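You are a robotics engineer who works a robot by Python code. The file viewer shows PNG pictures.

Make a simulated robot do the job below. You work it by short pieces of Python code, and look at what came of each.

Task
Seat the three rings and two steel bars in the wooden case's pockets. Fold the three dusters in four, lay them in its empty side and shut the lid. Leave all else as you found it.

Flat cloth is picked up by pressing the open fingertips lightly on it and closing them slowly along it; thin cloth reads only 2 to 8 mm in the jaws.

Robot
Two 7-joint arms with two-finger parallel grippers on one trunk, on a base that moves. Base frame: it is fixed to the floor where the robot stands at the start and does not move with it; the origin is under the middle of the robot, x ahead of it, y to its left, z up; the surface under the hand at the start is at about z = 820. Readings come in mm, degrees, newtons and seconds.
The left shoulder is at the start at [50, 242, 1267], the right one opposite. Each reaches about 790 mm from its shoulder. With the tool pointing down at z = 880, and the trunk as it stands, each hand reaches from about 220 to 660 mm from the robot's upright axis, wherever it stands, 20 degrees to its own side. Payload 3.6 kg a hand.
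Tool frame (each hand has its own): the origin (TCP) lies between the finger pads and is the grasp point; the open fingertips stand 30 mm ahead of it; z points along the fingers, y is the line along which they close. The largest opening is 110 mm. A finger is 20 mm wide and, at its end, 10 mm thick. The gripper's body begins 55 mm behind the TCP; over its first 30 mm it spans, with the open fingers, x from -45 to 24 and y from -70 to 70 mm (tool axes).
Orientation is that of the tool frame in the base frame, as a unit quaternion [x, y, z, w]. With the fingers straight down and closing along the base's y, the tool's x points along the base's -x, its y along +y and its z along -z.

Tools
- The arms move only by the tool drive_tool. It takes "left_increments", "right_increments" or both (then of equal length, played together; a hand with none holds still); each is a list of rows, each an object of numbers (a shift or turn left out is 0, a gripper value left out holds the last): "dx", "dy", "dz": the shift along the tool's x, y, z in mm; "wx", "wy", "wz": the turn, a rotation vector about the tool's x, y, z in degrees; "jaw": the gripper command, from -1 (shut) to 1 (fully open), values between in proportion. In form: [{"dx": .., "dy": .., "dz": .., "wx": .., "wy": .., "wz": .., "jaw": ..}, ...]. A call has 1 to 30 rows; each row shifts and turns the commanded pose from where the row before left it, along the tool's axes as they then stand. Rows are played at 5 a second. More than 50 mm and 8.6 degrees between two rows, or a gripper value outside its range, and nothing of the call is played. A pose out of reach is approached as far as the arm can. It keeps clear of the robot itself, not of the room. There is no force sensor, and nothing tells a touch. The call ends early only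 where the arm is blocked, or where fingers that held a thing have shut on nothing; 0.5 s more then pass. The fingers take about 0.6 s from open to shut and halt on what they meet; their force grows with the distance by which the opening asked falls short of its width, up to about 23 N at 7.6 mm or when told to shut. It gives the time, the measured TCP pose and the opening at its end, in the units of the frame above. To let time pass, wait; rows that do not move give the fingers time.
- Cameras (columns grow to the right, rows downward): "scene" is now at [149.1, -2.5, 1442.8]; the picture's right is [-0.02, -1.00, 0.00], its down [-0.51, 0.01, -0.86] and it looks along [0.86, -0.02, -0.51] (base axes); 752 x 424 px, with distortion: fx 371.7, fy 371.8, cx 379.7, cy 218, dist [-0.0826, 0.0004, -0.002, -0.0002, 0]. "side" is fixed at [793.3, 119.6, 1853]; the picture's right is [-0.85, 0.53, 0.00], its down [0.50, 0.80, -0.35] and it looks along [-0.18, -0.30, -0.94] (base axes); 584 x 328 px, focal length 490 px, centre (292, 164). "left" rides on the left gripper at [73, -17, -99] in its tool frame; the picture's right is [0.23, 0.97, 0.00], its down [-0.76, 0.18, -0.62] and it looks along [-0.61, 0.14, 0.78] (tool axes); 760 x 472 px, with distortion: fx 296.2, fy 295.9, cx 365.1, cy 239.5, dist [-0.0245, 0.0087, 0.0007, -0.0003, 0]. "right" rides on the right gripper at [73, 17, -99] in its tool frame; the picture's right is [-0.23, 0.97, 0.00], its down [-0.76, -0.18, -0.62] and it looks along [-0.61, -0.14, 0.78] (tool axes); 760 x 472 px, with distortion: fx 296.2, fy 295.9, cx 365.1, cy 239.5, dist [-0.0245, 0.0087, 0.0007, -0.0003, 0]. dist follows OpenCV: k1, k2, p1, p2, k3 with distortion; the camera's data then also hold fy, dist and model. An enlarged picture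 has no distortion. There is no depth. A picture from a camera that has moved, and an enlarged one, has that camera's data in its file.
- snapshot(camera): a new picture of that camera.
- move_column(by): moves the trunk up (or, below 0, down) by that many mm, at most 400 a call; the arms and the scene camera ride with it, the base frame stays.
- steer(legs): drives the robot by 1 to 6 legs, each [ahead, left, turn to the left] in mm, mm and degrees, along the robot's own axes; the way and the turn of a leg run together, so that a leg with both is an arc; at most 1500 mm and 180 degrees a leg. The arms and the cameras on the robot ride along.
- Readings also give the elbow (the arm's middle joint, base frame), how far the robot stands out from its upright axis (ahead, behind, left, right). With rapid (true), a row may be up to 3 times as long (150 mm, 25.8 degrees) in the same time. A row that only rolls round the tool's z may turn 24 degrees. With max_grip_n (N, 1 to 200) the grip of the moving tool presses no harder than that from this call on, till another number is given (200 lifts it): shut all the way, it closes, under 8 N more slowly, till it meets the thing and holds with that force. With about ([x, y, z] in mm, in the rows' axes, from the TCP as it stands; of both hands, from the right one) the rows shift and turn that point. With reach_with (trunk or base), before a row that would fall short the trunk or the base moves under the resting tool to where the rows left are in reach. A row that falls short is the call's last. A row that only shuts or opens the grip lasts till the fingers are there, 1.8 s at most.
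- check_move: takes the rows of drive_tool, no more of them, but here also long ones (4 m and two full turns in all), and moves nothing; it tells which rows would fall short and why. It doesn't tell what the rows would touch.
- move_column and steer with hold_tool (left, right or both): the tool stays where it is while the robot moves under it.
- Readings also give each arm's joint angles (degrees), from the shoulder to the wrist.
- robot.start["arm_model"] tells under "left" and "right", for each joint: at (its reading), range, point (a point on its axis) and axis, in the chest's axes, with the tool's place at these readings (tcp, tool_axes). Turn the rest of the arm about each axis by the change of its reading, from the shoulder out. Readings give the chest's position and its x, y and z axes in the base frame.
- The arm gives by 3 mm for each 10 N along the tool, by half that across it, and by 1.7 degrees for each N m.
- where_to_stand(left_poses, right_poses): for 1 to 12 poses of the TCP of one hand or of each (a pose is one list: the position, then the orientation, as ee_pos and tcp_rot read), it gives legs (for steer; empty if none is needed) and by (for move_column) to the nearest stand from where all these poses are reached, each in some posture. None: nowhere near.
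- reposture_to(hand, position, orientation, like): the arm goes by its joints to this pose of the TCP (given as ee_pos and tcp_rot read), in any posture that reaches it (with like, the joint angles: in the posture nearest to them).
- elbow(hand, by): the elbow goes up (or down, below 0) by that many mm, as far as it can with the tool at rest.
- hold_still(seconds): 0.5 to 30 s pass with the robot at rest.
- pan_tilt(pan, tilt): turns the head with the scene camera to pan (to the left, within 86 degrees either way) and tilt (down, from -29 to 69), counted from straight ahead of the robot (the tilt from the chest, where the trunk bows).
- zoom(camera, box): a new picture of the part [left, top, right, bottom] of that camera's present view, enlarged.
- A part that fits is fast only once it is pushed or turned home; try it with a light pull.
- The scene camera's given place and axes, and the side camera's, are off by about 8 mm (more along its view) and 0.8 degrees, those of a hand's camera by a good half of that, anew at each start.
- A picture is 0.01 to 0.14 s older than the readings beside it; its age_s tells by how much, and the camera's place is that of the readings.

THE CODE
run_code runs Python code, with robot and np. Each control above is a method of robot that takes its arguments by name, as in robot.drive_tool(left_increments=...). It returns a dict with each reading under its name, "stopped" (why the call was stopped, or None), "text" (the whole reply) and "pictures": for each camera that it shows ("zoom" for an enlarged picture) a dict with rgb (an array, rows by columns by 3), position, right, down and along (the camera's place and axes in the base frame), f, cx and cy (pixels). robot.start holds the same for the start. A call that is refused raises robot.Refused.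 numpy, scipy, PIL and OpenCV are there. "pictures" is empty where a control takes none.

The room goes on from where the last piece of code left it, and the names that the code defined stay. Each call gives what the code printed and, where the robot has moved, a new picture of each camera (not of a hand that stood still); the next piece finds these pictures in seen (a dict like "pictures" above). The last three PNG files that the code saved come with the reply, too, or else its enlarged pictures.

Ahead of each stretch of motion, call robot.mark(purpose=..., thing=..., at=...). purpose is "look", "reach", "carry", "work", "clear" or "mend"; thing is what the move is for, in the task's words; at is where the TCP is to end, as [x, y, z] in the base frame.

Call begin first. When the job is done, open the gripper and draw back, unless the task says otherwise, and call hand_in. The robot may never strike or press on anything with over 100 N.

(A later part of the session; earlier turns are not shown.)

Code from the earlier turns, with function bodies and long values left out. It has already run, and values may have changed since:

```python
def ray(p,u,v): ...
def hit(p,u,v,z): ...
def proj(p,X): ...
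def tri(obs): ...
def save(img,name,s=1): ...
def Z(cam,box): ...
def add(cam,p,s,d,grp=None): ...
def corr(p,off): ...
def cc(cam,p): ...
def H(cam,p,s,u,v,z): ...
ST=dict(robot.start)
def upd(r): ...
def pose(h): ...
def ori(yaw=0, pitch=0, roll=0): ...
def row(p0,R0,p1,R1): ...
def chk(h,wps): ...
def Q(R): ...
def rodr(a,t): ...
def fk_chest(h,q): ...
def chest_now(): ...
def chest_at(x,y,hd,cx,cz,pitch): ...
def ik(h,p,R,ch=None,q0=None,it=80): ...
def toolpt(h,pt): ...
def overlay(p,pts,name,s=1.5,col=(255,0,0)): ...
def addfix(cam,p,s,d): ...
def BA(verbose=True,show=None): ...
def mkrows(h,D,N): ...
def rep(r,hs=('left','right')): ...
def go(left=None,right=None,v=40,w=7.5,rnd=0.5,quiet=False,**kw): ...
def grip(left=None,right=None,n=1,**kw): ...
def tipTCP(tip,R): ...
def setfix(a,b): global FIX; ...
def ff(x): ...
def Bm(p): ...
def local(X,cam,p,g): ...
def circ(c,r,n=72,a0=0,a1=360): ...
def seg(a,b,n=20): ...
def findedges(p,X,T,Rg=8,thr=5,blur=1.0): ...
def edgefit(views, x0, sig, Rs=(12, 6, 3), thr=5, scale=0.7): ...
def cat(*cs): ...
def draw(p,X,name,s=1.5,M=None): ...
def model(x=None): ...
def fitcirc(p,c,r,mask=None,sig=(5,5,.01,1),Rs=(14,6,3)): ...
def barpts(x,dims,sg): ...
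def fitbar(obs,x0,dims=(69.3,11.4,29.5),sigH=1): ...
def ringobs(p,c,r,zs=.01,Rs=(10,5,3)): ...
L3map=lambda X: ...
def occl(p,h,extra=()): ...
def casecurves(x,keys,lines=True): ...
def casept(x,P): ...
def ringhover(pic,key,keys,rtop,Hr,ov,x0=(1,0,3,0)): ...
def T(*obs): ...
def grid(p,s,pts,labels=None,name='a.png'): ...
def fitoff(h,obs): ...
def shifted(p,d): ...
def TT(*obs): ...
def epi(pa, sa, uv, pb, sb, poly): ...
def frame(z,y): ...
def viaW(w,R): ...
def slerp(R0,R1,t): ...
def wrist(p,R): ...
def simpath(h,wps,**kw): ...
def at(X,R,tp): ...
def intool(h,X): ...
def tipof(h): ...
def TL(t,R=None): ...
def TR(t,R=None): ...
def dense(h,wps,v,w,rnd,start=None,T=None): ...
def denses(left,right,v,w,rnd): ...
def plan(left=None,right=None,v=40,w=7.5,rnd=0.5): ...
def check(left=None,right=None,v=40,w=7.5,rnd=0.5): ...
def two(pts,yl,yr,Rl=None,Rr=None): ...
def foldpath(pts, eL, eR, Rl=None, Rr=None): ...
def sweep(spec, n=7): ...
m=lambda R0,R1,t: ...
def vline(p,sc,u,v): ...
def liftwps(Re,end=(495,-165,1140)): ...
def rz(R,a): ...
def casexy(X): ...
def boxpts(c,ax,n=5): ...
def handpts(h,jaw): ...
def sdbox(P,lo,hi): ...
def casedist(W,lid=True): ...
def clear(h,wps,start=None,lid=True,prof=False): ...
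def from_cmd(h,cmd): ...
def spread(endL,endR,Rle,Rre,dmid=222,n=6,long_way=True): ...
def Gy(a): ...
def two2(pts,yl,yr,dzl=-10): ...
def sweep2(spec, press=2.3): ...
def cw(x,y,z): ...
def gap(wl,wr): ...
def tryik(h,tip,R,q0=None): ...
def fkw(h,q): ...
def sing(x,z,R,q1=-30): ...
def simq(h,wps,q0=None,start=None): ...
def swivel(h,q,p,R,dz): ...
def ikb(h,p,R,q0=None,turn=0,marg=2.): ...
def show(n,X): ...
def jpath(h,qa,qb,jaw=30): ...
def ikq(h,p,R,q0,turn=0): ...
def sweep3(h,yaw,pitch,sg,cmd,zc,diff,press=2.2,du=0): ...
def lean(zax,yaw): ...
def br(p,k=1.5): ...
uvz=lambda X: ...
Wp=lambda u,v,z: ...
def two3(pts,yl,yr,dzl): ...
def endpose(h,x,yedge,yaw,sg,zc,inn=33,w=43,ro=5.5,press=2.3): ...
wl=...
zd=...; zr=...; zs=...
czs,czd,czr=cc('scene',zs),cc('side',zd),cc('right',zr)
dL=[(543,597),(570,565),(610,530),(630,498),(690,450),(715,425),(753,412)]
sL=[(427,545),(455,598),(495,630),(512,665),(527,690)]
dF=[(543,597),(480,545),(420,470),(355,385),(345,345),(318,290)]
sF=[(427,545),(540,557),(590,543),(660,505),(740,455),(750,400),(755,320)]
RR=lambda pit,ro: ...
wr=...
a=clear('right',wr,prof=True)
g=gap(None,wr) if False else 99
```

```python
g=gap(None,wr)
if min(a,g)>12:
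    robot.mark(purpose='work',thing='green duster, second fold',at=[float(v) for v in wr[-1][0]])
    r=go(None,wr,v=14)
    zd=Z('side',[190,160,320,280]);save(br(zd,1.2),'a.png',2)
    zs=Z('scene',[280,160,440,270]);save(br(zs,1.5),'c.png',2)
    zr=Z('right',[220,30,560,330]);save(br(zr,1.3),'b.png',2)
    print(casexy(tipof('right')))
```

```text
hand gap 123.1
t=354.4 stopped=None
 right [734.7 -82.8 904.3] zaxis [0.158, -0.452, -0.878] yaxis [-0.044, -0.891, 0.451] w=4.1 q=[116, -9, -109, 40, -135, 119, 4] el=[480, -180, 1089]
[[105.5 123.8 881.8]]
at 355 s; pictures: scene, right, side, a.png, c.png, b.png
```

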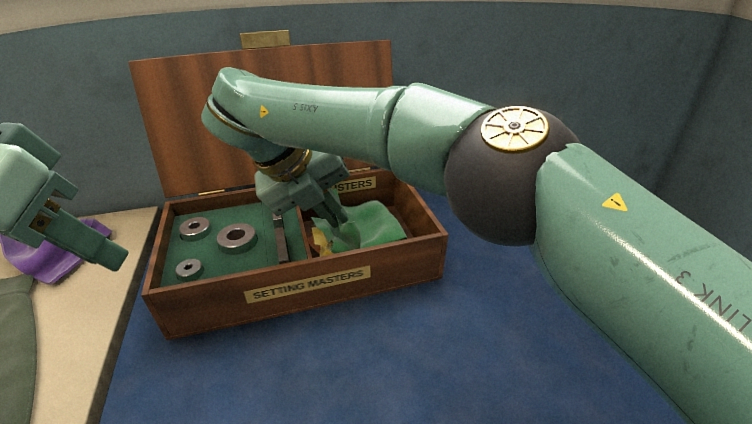

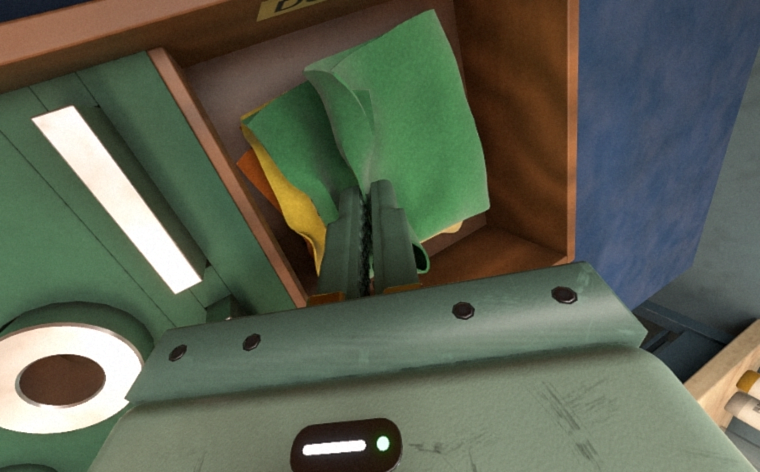

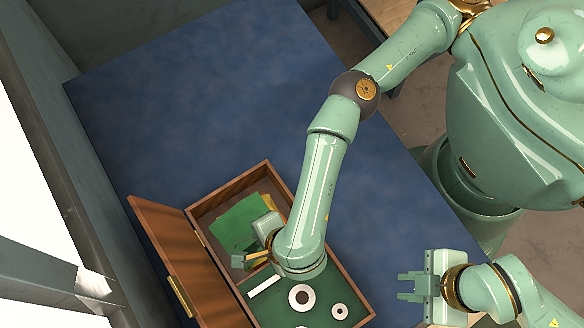

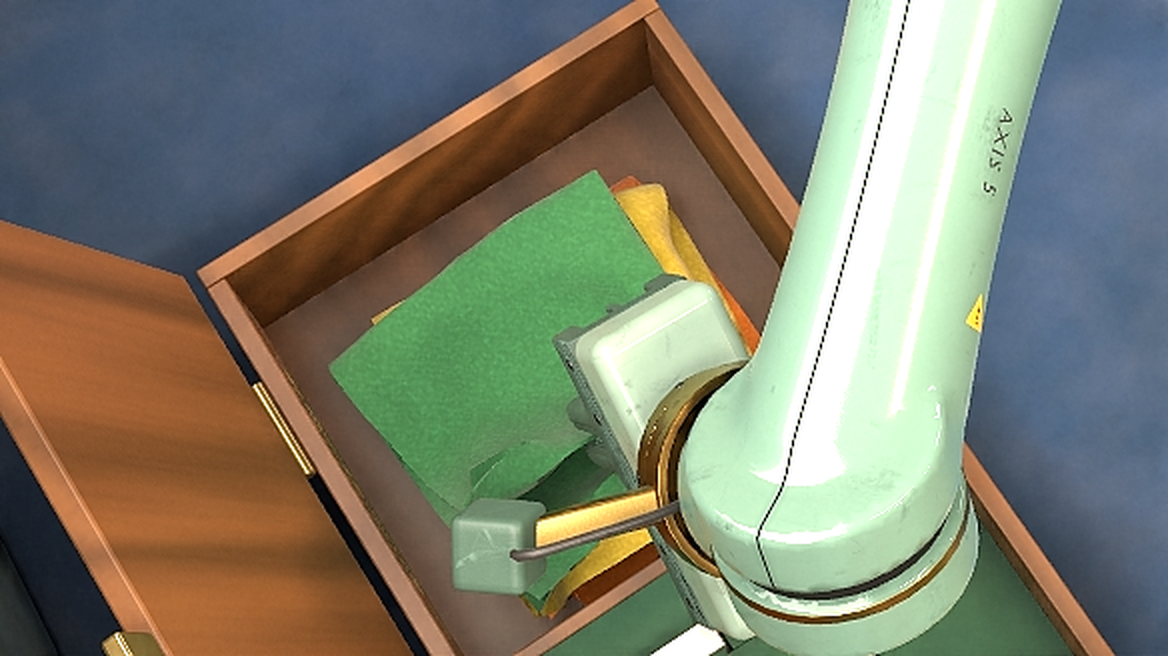

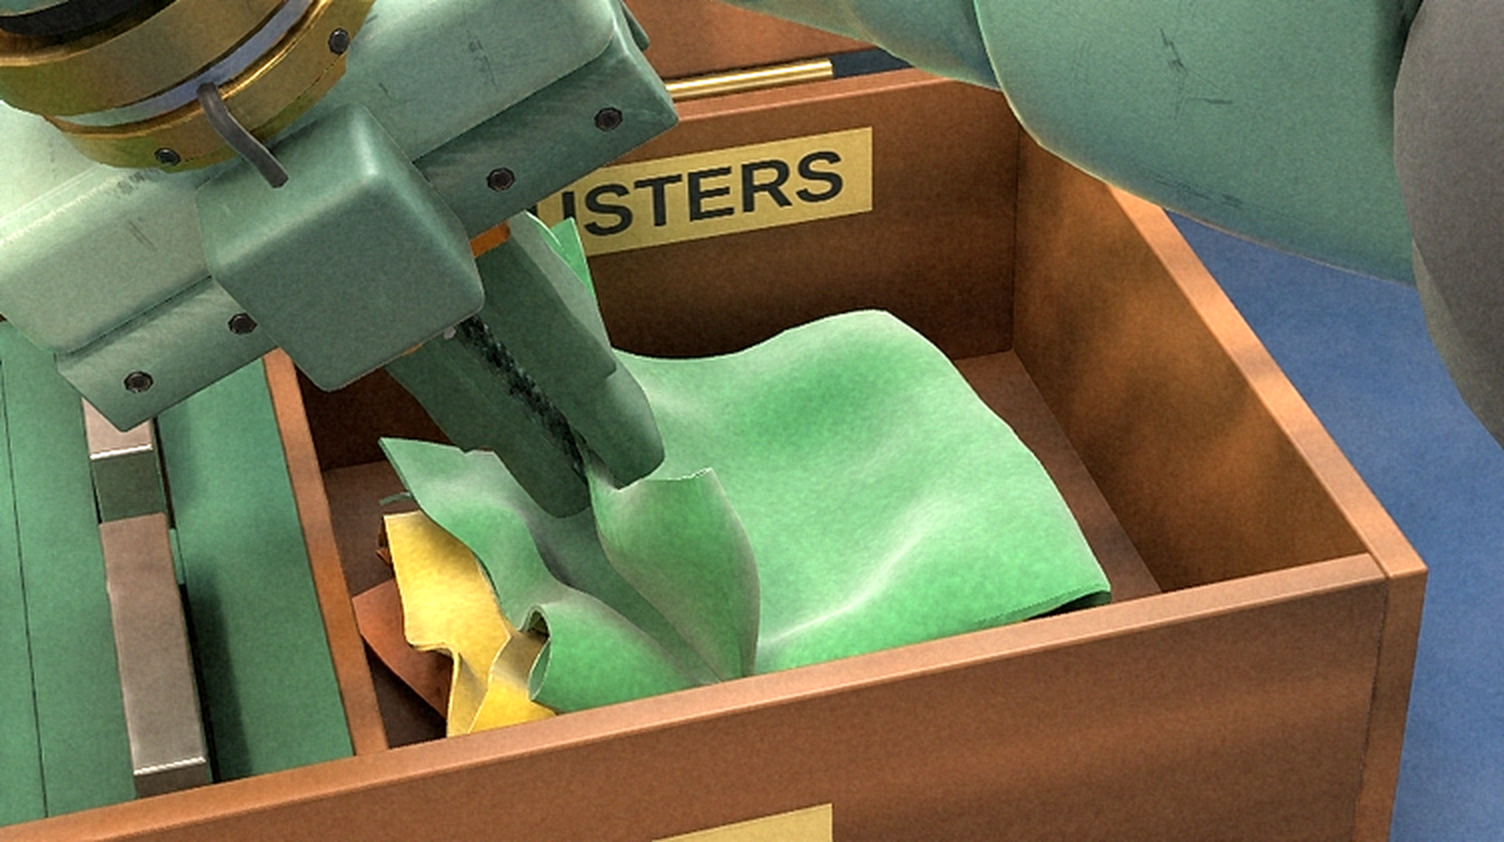

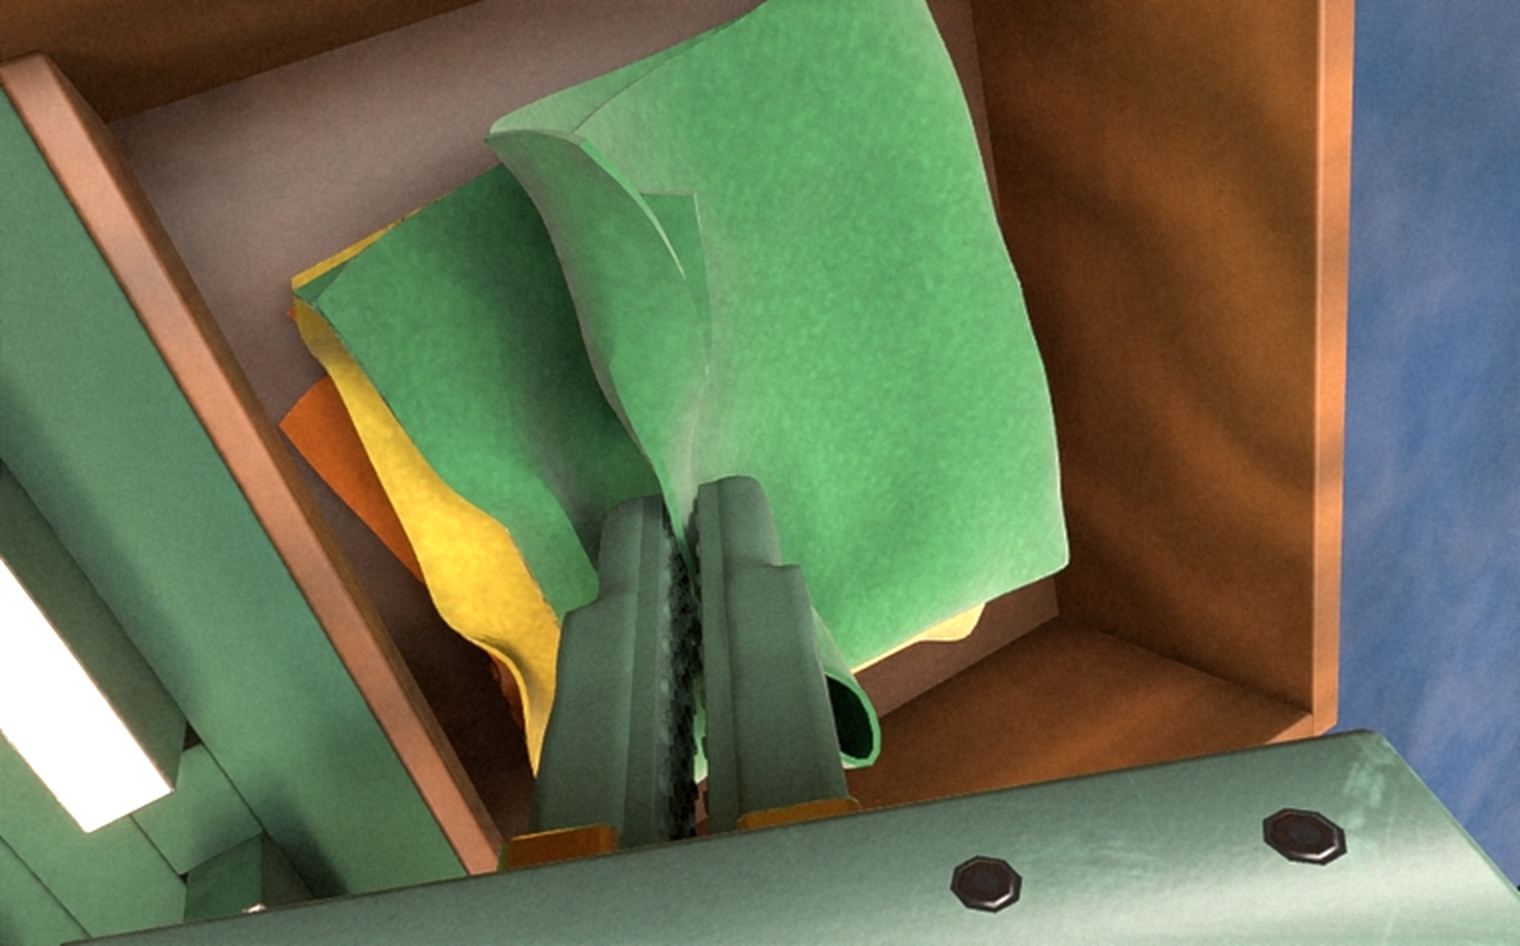

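```python
wr=[(TR(cw(106,127,878),RR(9,-27)),RR(9,-27),0,4),(TR(cw(106,134,879),RR(9,-24)),RR(9,-24),17,4),(TR(cw(106,148,886),RR(9,-18)),RR(9,-18),17,6),(TR(cw(106,163,895),RR(9,-12)),RR(9,-12),17,6),(TR(cw(104,170,915),RR(10,-6)),RR(10,-6),17,12),(TR(cw(96,165,985),RR(16,2)),RR(16,2),17,22)]
o=simq('right',wr);print(o[::5].round());a=clear('right',wr,prof=True);g=gap(None,wr);c=check(None,wr,v=14)
```

```text
[[ 116.   -9. -109.   40. -135.  119.    4.    0.  480. -179. 1089.]
 [ 115.  -10. -109.   39. -135.  119.    4.    0.  480. -176. 1087.]
 [ 115.   -9. -106.   40. -134.  118.    5.    0.  481. -180. 1087.]
 [ 116.   -7. -103.   42. -132.  116.    6.    0.  482. -189. 1091.]
 [ 116.   -6.  -99.   43. -131.  114.    7.    0.  483. -197. 1093.]
 [ 116.   -3.  -95.   46. -129.  113.    9.    0.  484. -211. 1098.]
 [ 118.    2.  -91.   54. -128.  111.   12.    0.  484. -240. 1110.]
 [ 120.    8.  -87.   61. -127.  110.   14.    0.  480. -268. 1125.]]
right clearance [case, table] {'cam': [36.1, 178.6], 'body': [25.0, 104.5], 'wrist': [91.7, 171.2], 'fingers': [3.3, 50.2]}
{'cam': [37.0, 37.0, 36.0, 37.0, 38.0, 40.0, 41.0, 43.0, 46.0, 53.0, 66.0, 80.0, 96.0, 99.0], 'body': [27.0, 27.0, 25.0, 28.0, 34.0, 42.0, 49.0, 57.0, 68.0, 85.0, 105.0, 126.0, 140.0, 142.0], 'wrist': [94.0, 93.0, 92.0, 95.0, 102.0, 106.0, 107.0, 109.0, 112.0, 119.0, 131.0, 145.0, 157.0, 160.0], 'fingers': [31.0, 31.0, 26.0, 18.0, 12.0, 11.0, 7.0, 4.0, 12.0, 12.0, 33.0, 57.0, 79.0, 84.0]}
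hand gap 121.0
15 rows: every row is in reach
at 355 s; pictures: scene, side
```

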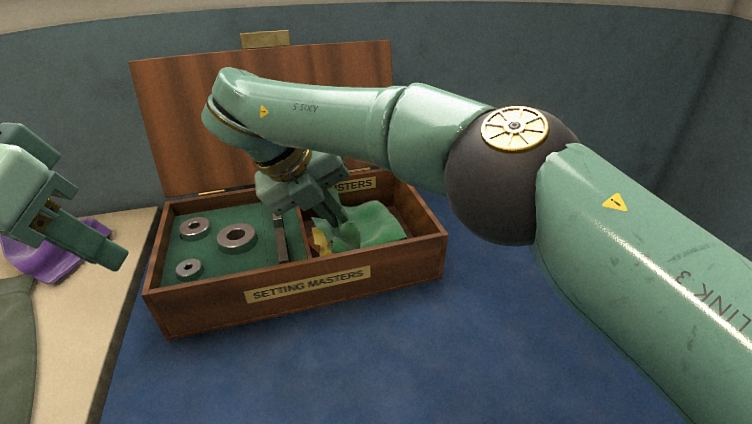

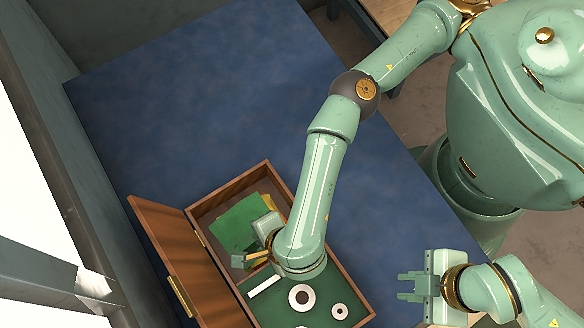

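```python
wr=[(TR(cw(106,127,878),RR(9,-27)),RR(9,-27),0,4),(TR(cw(106,134,879),RR(9,-24)),RR(9,-24),17,4),(TR(cw(106,152,888),RR(9,-16)),RR(9,-16),17,6)]
a=clear('right',wr)
if a>7:
    r=go(None,wr,v=6,rnd=0.35)
    zd=Z('side',[190,160,320,280]);save(br(zd,1.2),'a.png',2)
    zs=Z('scene',[280,160,440,270]);save(br(zs,1.5),'c.png',2)
    zr=Z('right',[220,30,560,330]);save(br(zr,1.3),'b.png',2)
    print(casexy(tipof('right')))
```

```text
right clearance [case, table] {'cam': [36.1, 178.6], 'body': [25.0, 104.5], 'wrist': [91.7, 171.2], 'fingers': [7.2, 50.2]}
t=356.5 stopped=None
 right [734.4 -60.6 912.2] zaxis [0.156, -0.268, -0.951] yaxis [-0.009, -0.963, 0.269] w=17.0 q=[116, -6, -101, 43, -131, 115, 7] el=[483, -196, 1093]
[[106.1 151.5 887.6]]
at 356 s; pictures: scene, right, side, a.png, c.png, b.png
```

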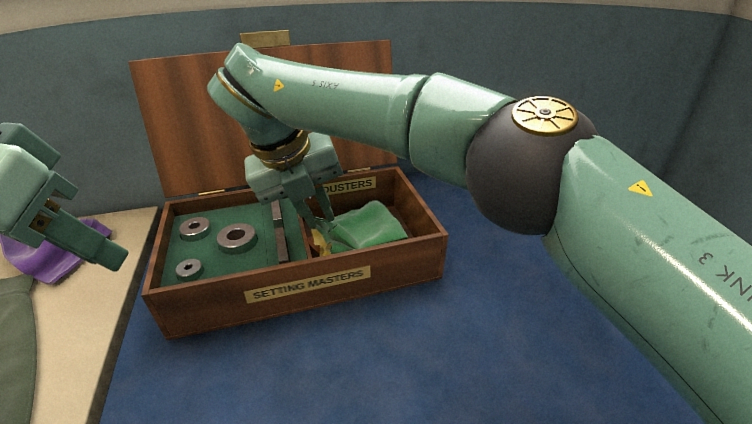

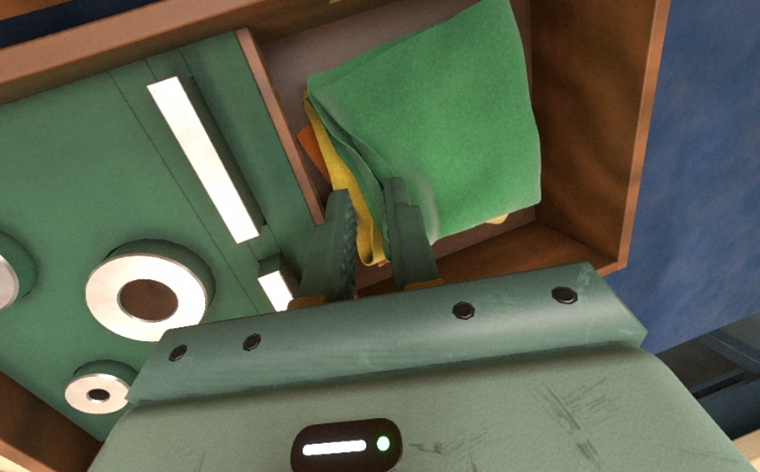

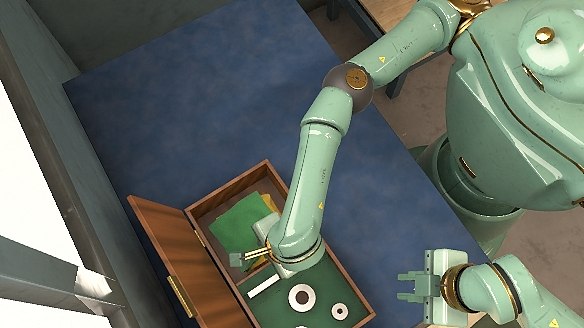

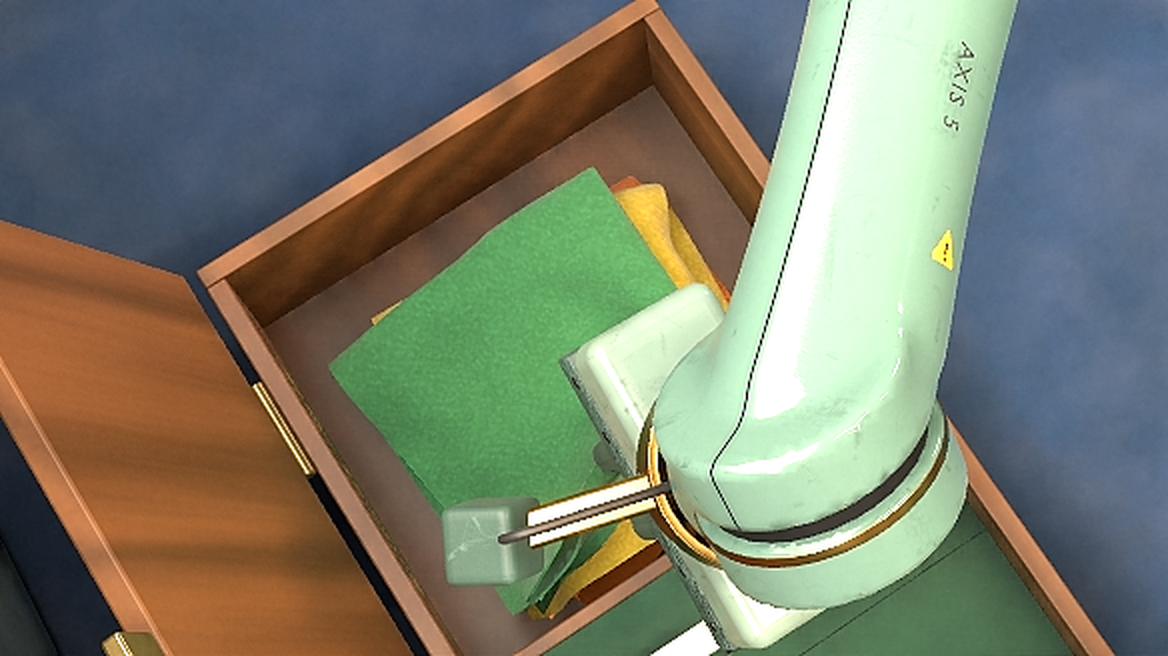

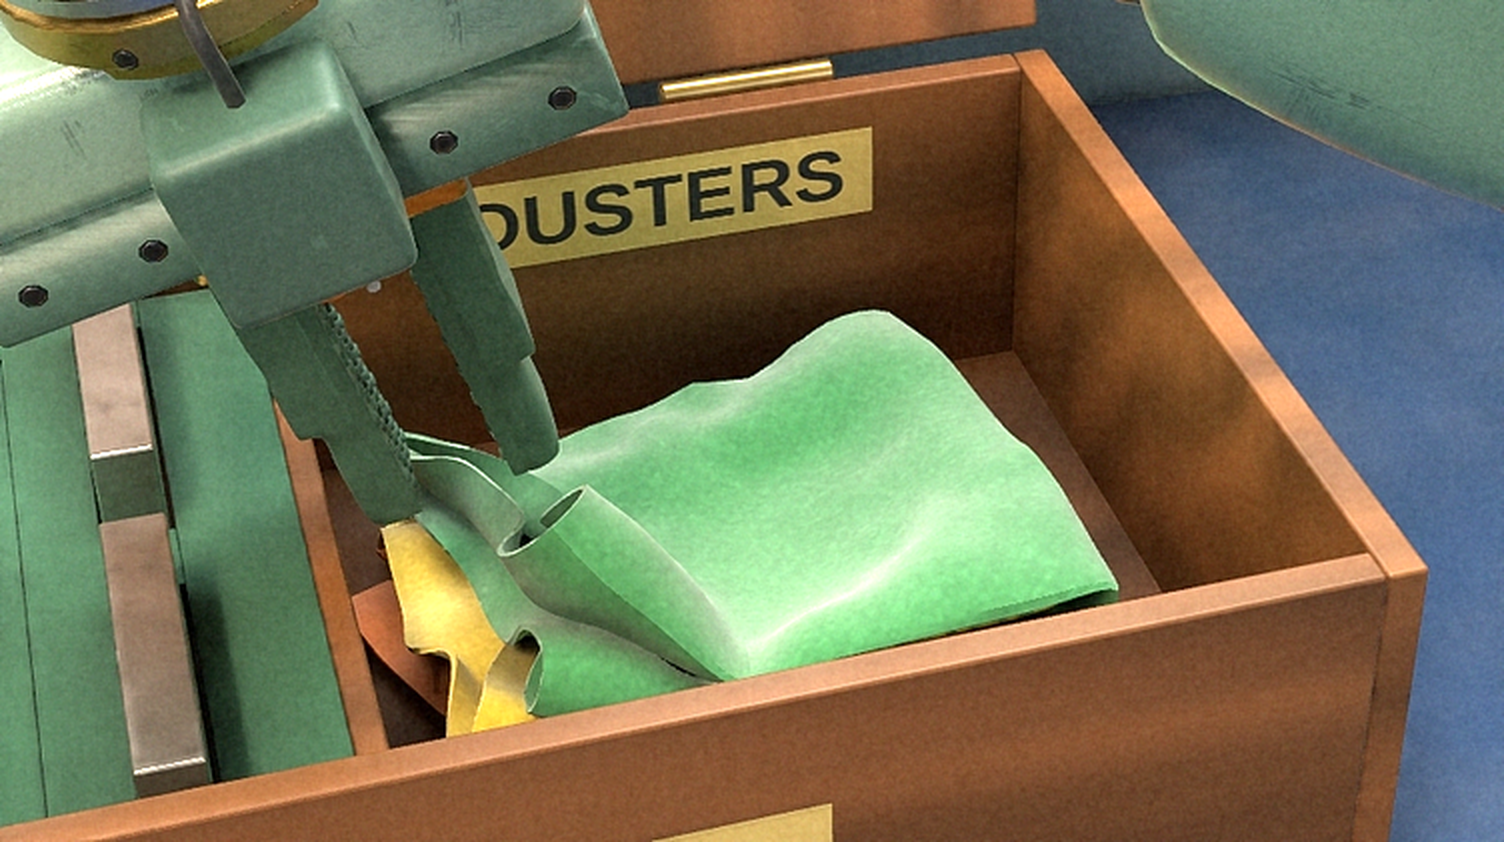

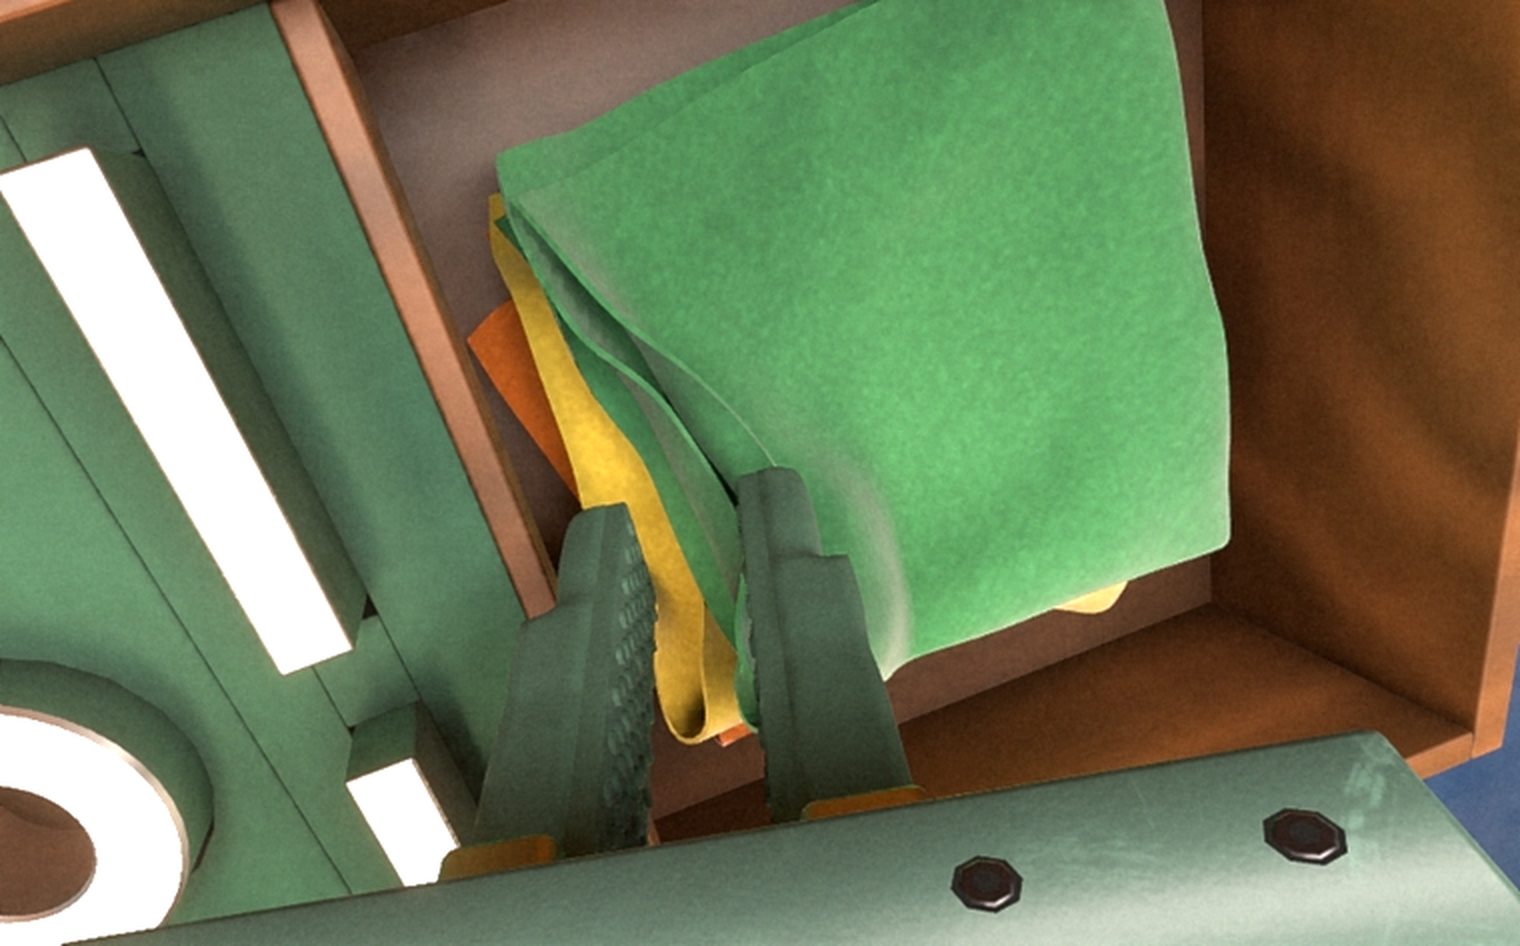

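```python
wr=[(TR(cw(106,159,903),RR(9,-10)),RR(9,-10),17,7),(TR(cw(103,162,935),RR(11,-4)),RR(11,-4),20,16),(TR(cw(90,140,1020),rz(ori(-12,24,4),180)),rz(ori(-12,24,4),180),30,25)]
o=simq('right',wr);print(o[::8].round());a=clear('right',wr);g=gap(None,wr)
if min(a,g)>6.5:
    robot.mark(purpose='clear',thing='green duster',at=[float(v) for v in wr[-1][0]])
    r=go(None,wr,v=25,rnd=0.4)
    zd=Z('side',[190,160,320,280]);save(br(zd,1.2),'a.png',2)
    zs=Z('scene',[280,160,440,270]);save(br(zs,1.5),'c.png',2)
    zr=Z('right',[200,30,540,330]);save(br(zr,1.3),'b.png',2)
    print(casexy(tipof('right')))
```

```text
[[ 116.   -6. -101.   43. -131.  115.    7.    0.  483. -196. 1092.]
 [ 116.   -5.  -99.   44. -130.  114.    7.    0.  484. -203. 1095.]
 [ 117.   -1.  -95.   49. -128.  112.    9.    0.  484. -223. 1103.]
 [ 119.    6.  -90.   59. -128.  111.   16.    0.  482. -257. 1119.]
 [ 123.   12.  -87.   71. -132.  111.   29.    0.  473. -294. 1138.]]
right clearance [case, table] {'cam': [40.3, 194.6], 'body': [49.5, 129.0], 'wrist': [106.4, 196.7], 'fingers': [6.2, 60.5]}
hand gap 136.7
at 356 s; pictures: none, as the robot has not moved
```

```python
wr=[(TR(cw(106,155,903),RR(9,-12)),RR(9,-12),17,7),(TR(cw(103,158,935),RR(11,-4)),RR(11,-4),20,16),(TR(cw(90,140,1020),rz(ori(-12,24,4),180)),rz(ori(-12,24,4),180),30,25)]
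a=clear('right',wr)
if a>6.5:
    robot.mark(purpose='clear',thing='green duster',at=[float(v) for v in wr[-1][0]])
    r=go(None,wr,v=25,rnd=0.4)
    zd=Z('side',[190,160,320,280]);save(br(zd,1.2),'a.png',2)
    zs=Z('scene',[280,160,440,270]);save(br(zs,1.5),'c.png',2)
    zr=Z('right',[200,30,540,330]);save(br(zr,1.3),'b.png',2)
    print(casexy(tipof('right')))
```

```text
right clearance [case, table] {'cam': [40.3, 194.6], 'body': [49.5, 129.0], 'wrist': [106.4, 196.7], 'fingers': [7.0, 60.5]}
t=358.9 stopped=None
 right [ 711.   -79.3 1043.3] zaxis [0.414, -0.019, -0.91] yaxis [-0.182, -0.981, -0.062] w=30.0 q=[123, 14, -84, 74, -136, 112, 32] el=[470, -304, 1142]
[[  90.1  140.8 1019.9]]
at 359 s; pictures: scene, right, side, a.png, c.png, b.png
```

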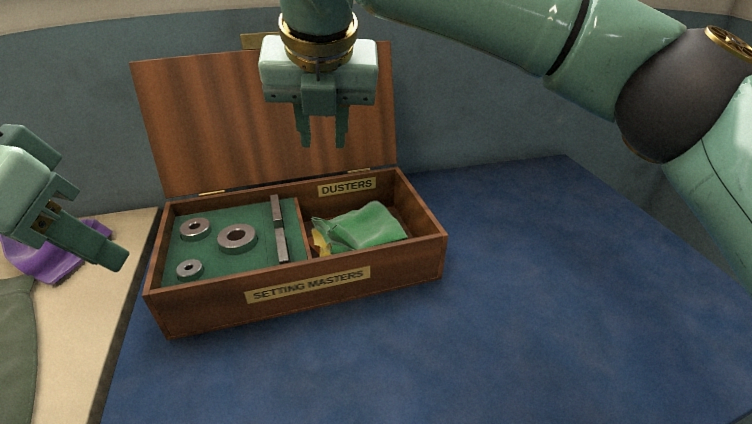

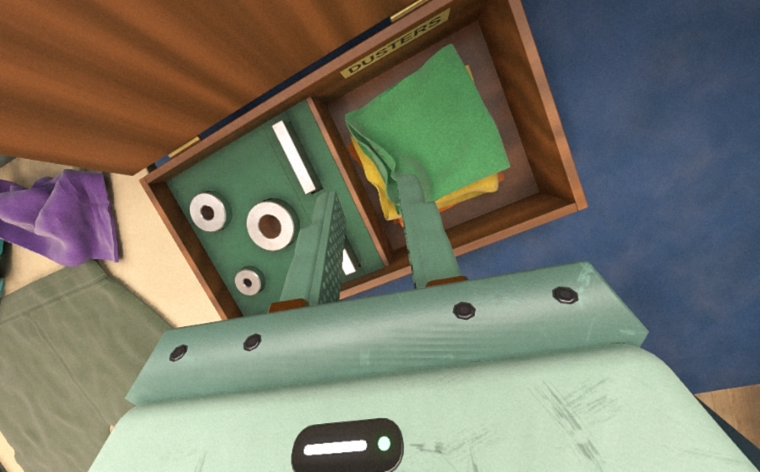

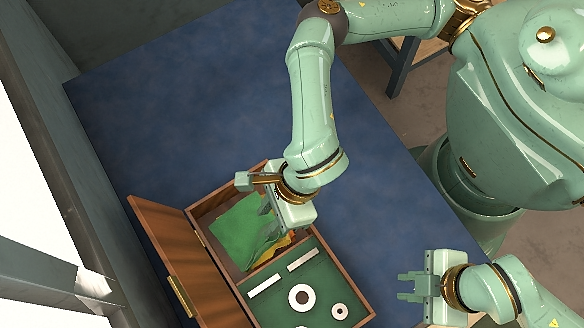

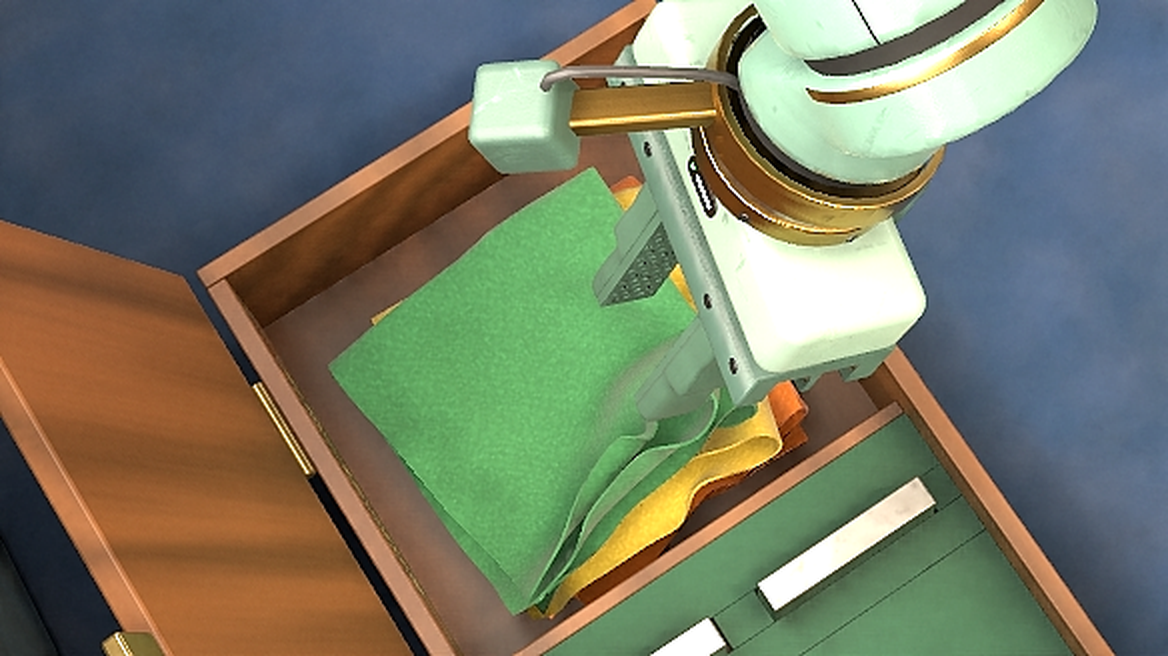

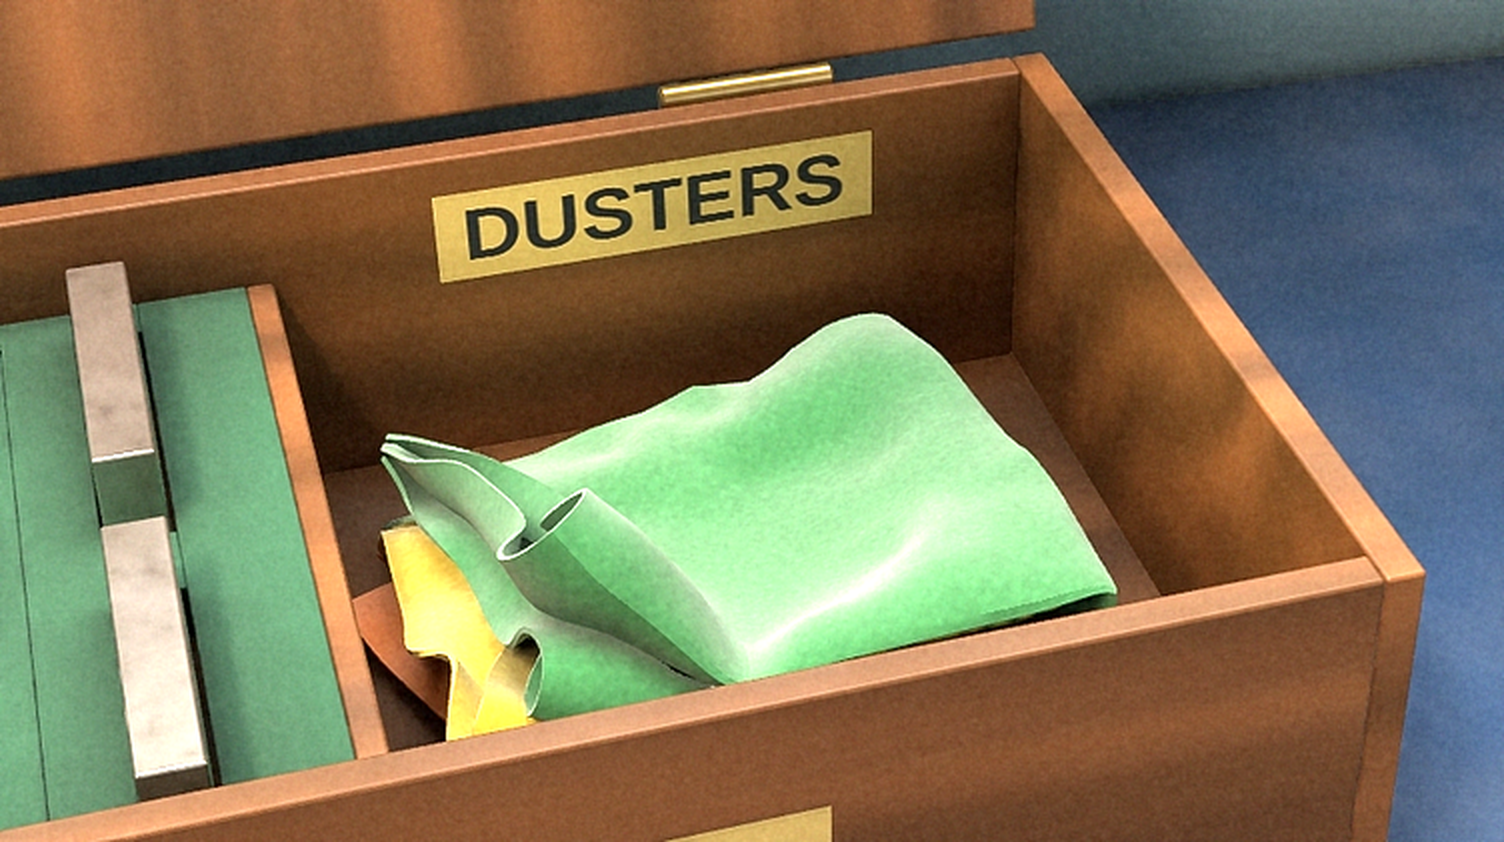

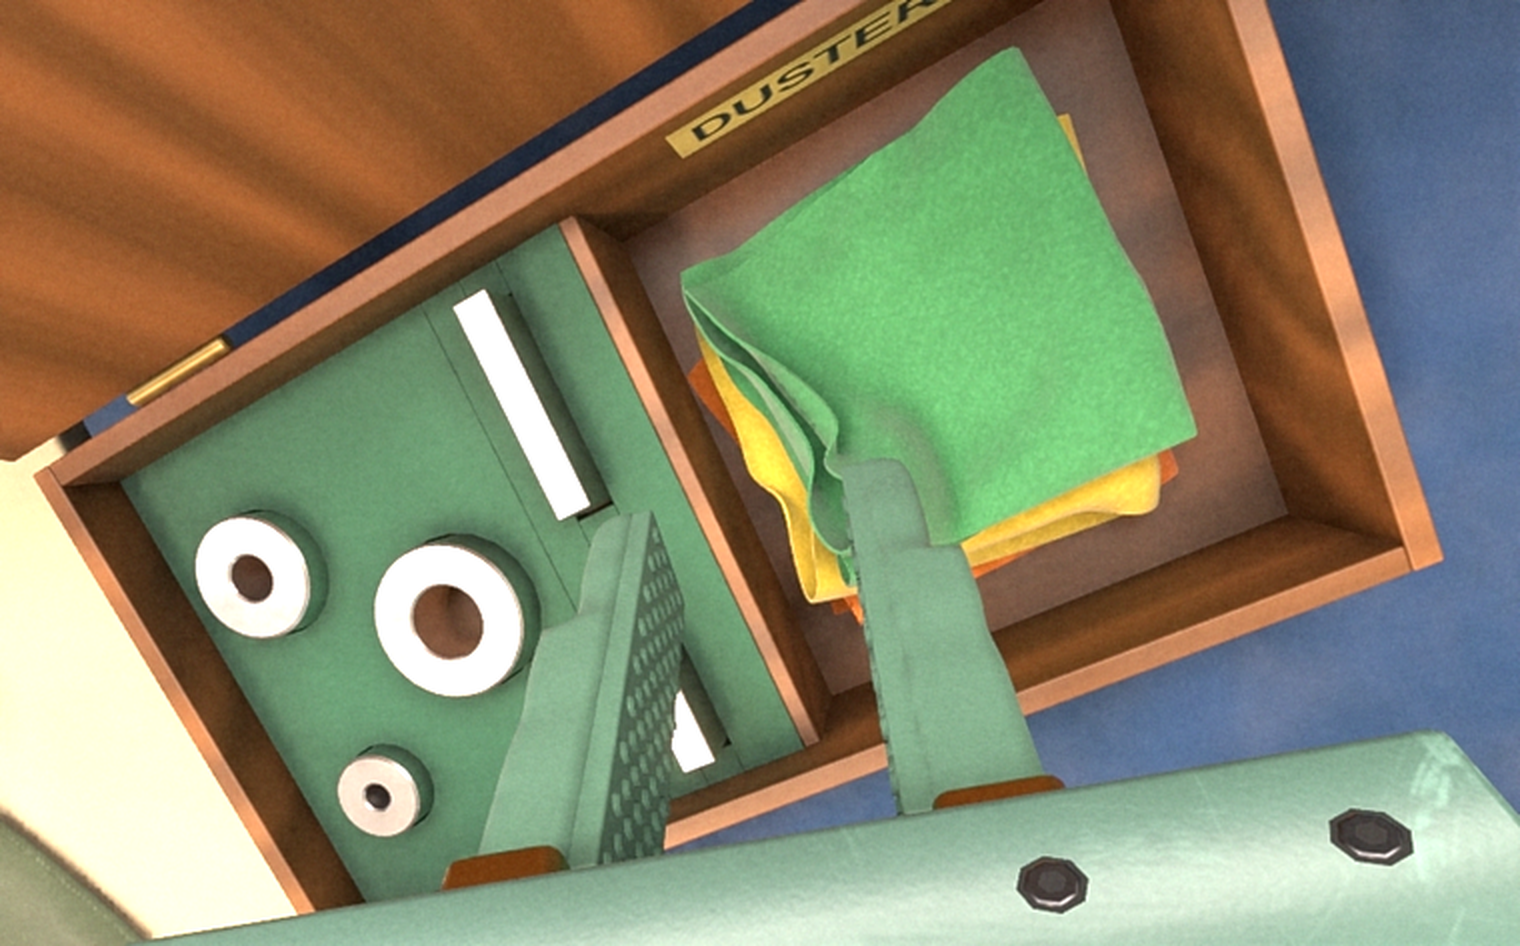

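```python
czs,czd,czr=cc('scene',zs),cc('side',zd),cc('right',zr)
print('wing',[casexy(epi(czs,2,uv,czd,2,[(690,445),(708,425),(716,400),(712,392)])[0]).round().tolist() for uv in [(503,556),(530,545)]])
for nm,obs in [('spine near',[(czs,2,1116,590),(czd,2,596,167),(czr,2,1196,434)]),('spine far',[(czd,2,329,367),(czr,2,1012,47)]),('open far',[(czs,2,388,437),(czd,2,531,597),(czr,2,685,288)])]:
    a=TT(*obs);print(nm,casexy(a[0]).round(),a[1])
zt=Z('side',[150,265,220,327]);save(br(zt,1.3),'a.png',2)
zt2=Z('side',[115,180,225,260]);save(br(zt2,1.3),'b.png',2)
zt3=Z('scene',[215,15,310,70]);save(br(zt3,1.4),'c.png',2)
```

```text
wing [[[77.0, 151.0, 886.0]], [[68.0, 147.0, 895.0]]]
spine near [[ 51.  38. 871.]] [1.3, 1.2, 2.1]
spine far [[178.  43. 845.]] [2.5, 2.5]
open far [[159. 162. 859.]] [0.6, 1.2, 1.5]
at 359 s; pictures: a.png, b.png, c.png
```

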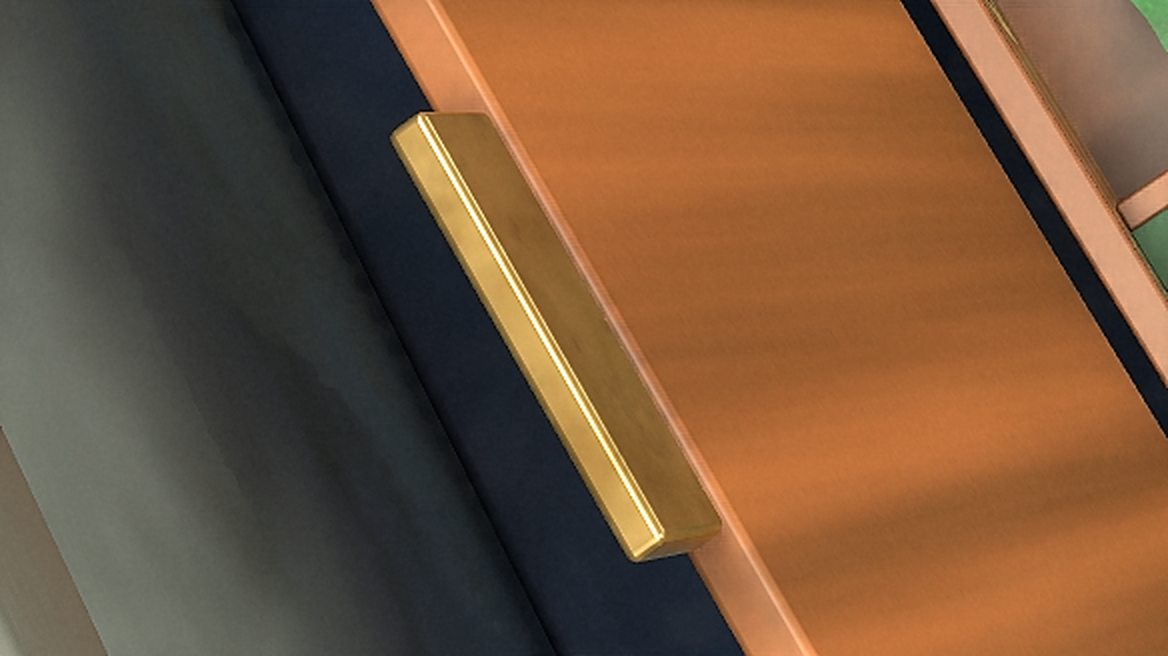

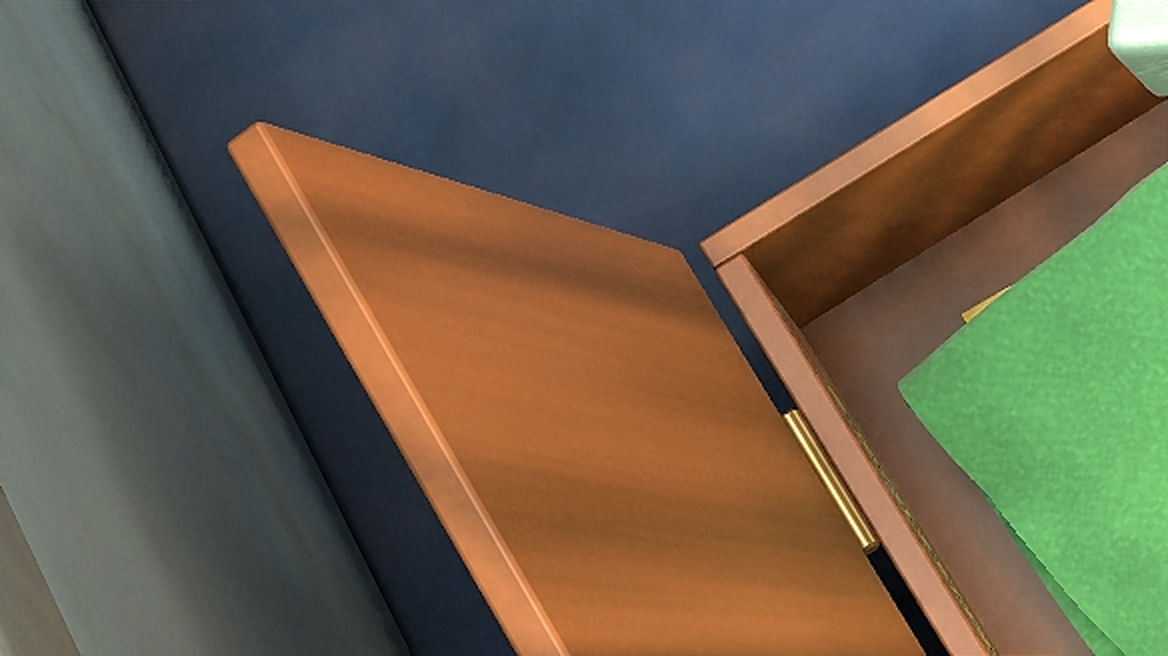

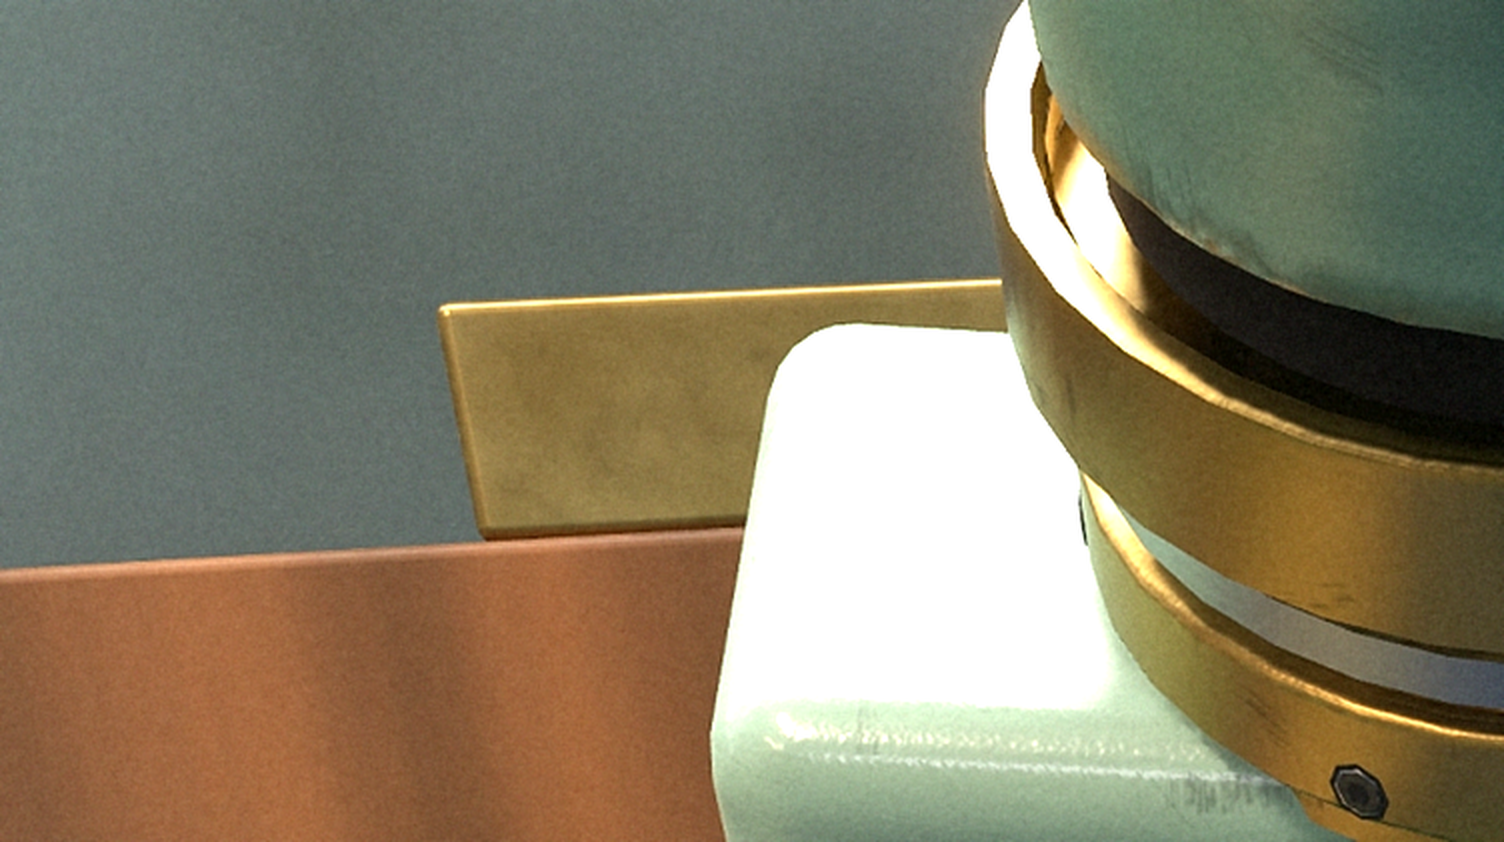

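```python
c3,ct,ct2=cc('scene',zt3),cc('side',zt),cc('side',zt2)
a=TT((c3,2,441,308),(ct,2,661,538));print('tab tip left inner',casexy(a[0]).round(1),a)
a=TT((c3,2,483,538),(ct,2,720,527));print('tab base left inner',casexy(a[0]).round(1),a[1])
z4=Z('scene',[340,25,440,185]);save(br(z4,1.4),'c.png',2)
print('tab outer',casexy(H('side',zt,2,637,560,1122)).round(1),casexy(H('side',zt,2,661,538,1123.5)).round(1),casexy(H('side',zt,2,420,114,1123.5)).round(1))
a=TT((czs,2,1034,26),(ct2,2,683,252));print('lid bottom right inner',casexy(a[0]).round(1),a[1])
a=TT((czs,2,1042,54),(ct2,2,701,244));print('case BR',casexy(a[0]).round(1),a[1])
a=TT((czs,2,831,72),(ct2,2,791,412));print('hinge right end',casexy(a[0]).round(1),a[1])
a=TT((czs,2,661,97),(ct2,2,871,548));print('hinge other end',casexy(a[0]).round(1),a[1])
a=TT((czs,2,1424,573),(czd,2,657,3));print('case FR',casexy(a[0]).round(1),a[1])
a=TT((cc('scene',seen['scene']),1,390,40),(ct2,2,261,123));print('lid top right inner',casexy(a[0]).round(1),a[1])
print('lid top outer',casexy(H('side',zt2,2,229,147,1100)).round(1))
print(ST['chest position'],ST['robot x, y, heading'],ST['stands out'])
```

```text
tab tip left inner [[ 261.   223.6 1123.3]] (array([ 895.7,    5.3, 1123.3]), [0.1, 0.1])
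tab base left inner [[ 255.9  223.8 1102.9]] [0.0, 0.0]
tab outer [[ 265.3  224.2 1122. ]] [[ 260.9  223.7 1123.5]] [[ 260.7  154.9 1123.5]]
lid bottom right inner [[204.5   0.2 909.9]] [0.6, 0.6]
case BR [[200.1  -0.6 904.9]] [0.3, 0.3]
hinge right end [[202.7  49.3 906.9]] [0.2, 0.2]
hinge other end [[203.4  88.8 906.6]] [0.2, 0.2]
case FR [[ -0.1   2.6 905.2]] [2.5, 2.5]
lid top right inner [[ 253.1    0.2 1103.7]] [0.3, 0.3]
lid top outer [[ 261.2   -0.2 1100. ]]
[165.5, -3.5, 1056.7] [63.6, 0.8, -2.0] [690.0, 310.0, 530.0, 360.0]
at 359 s; pictures: c.png
```

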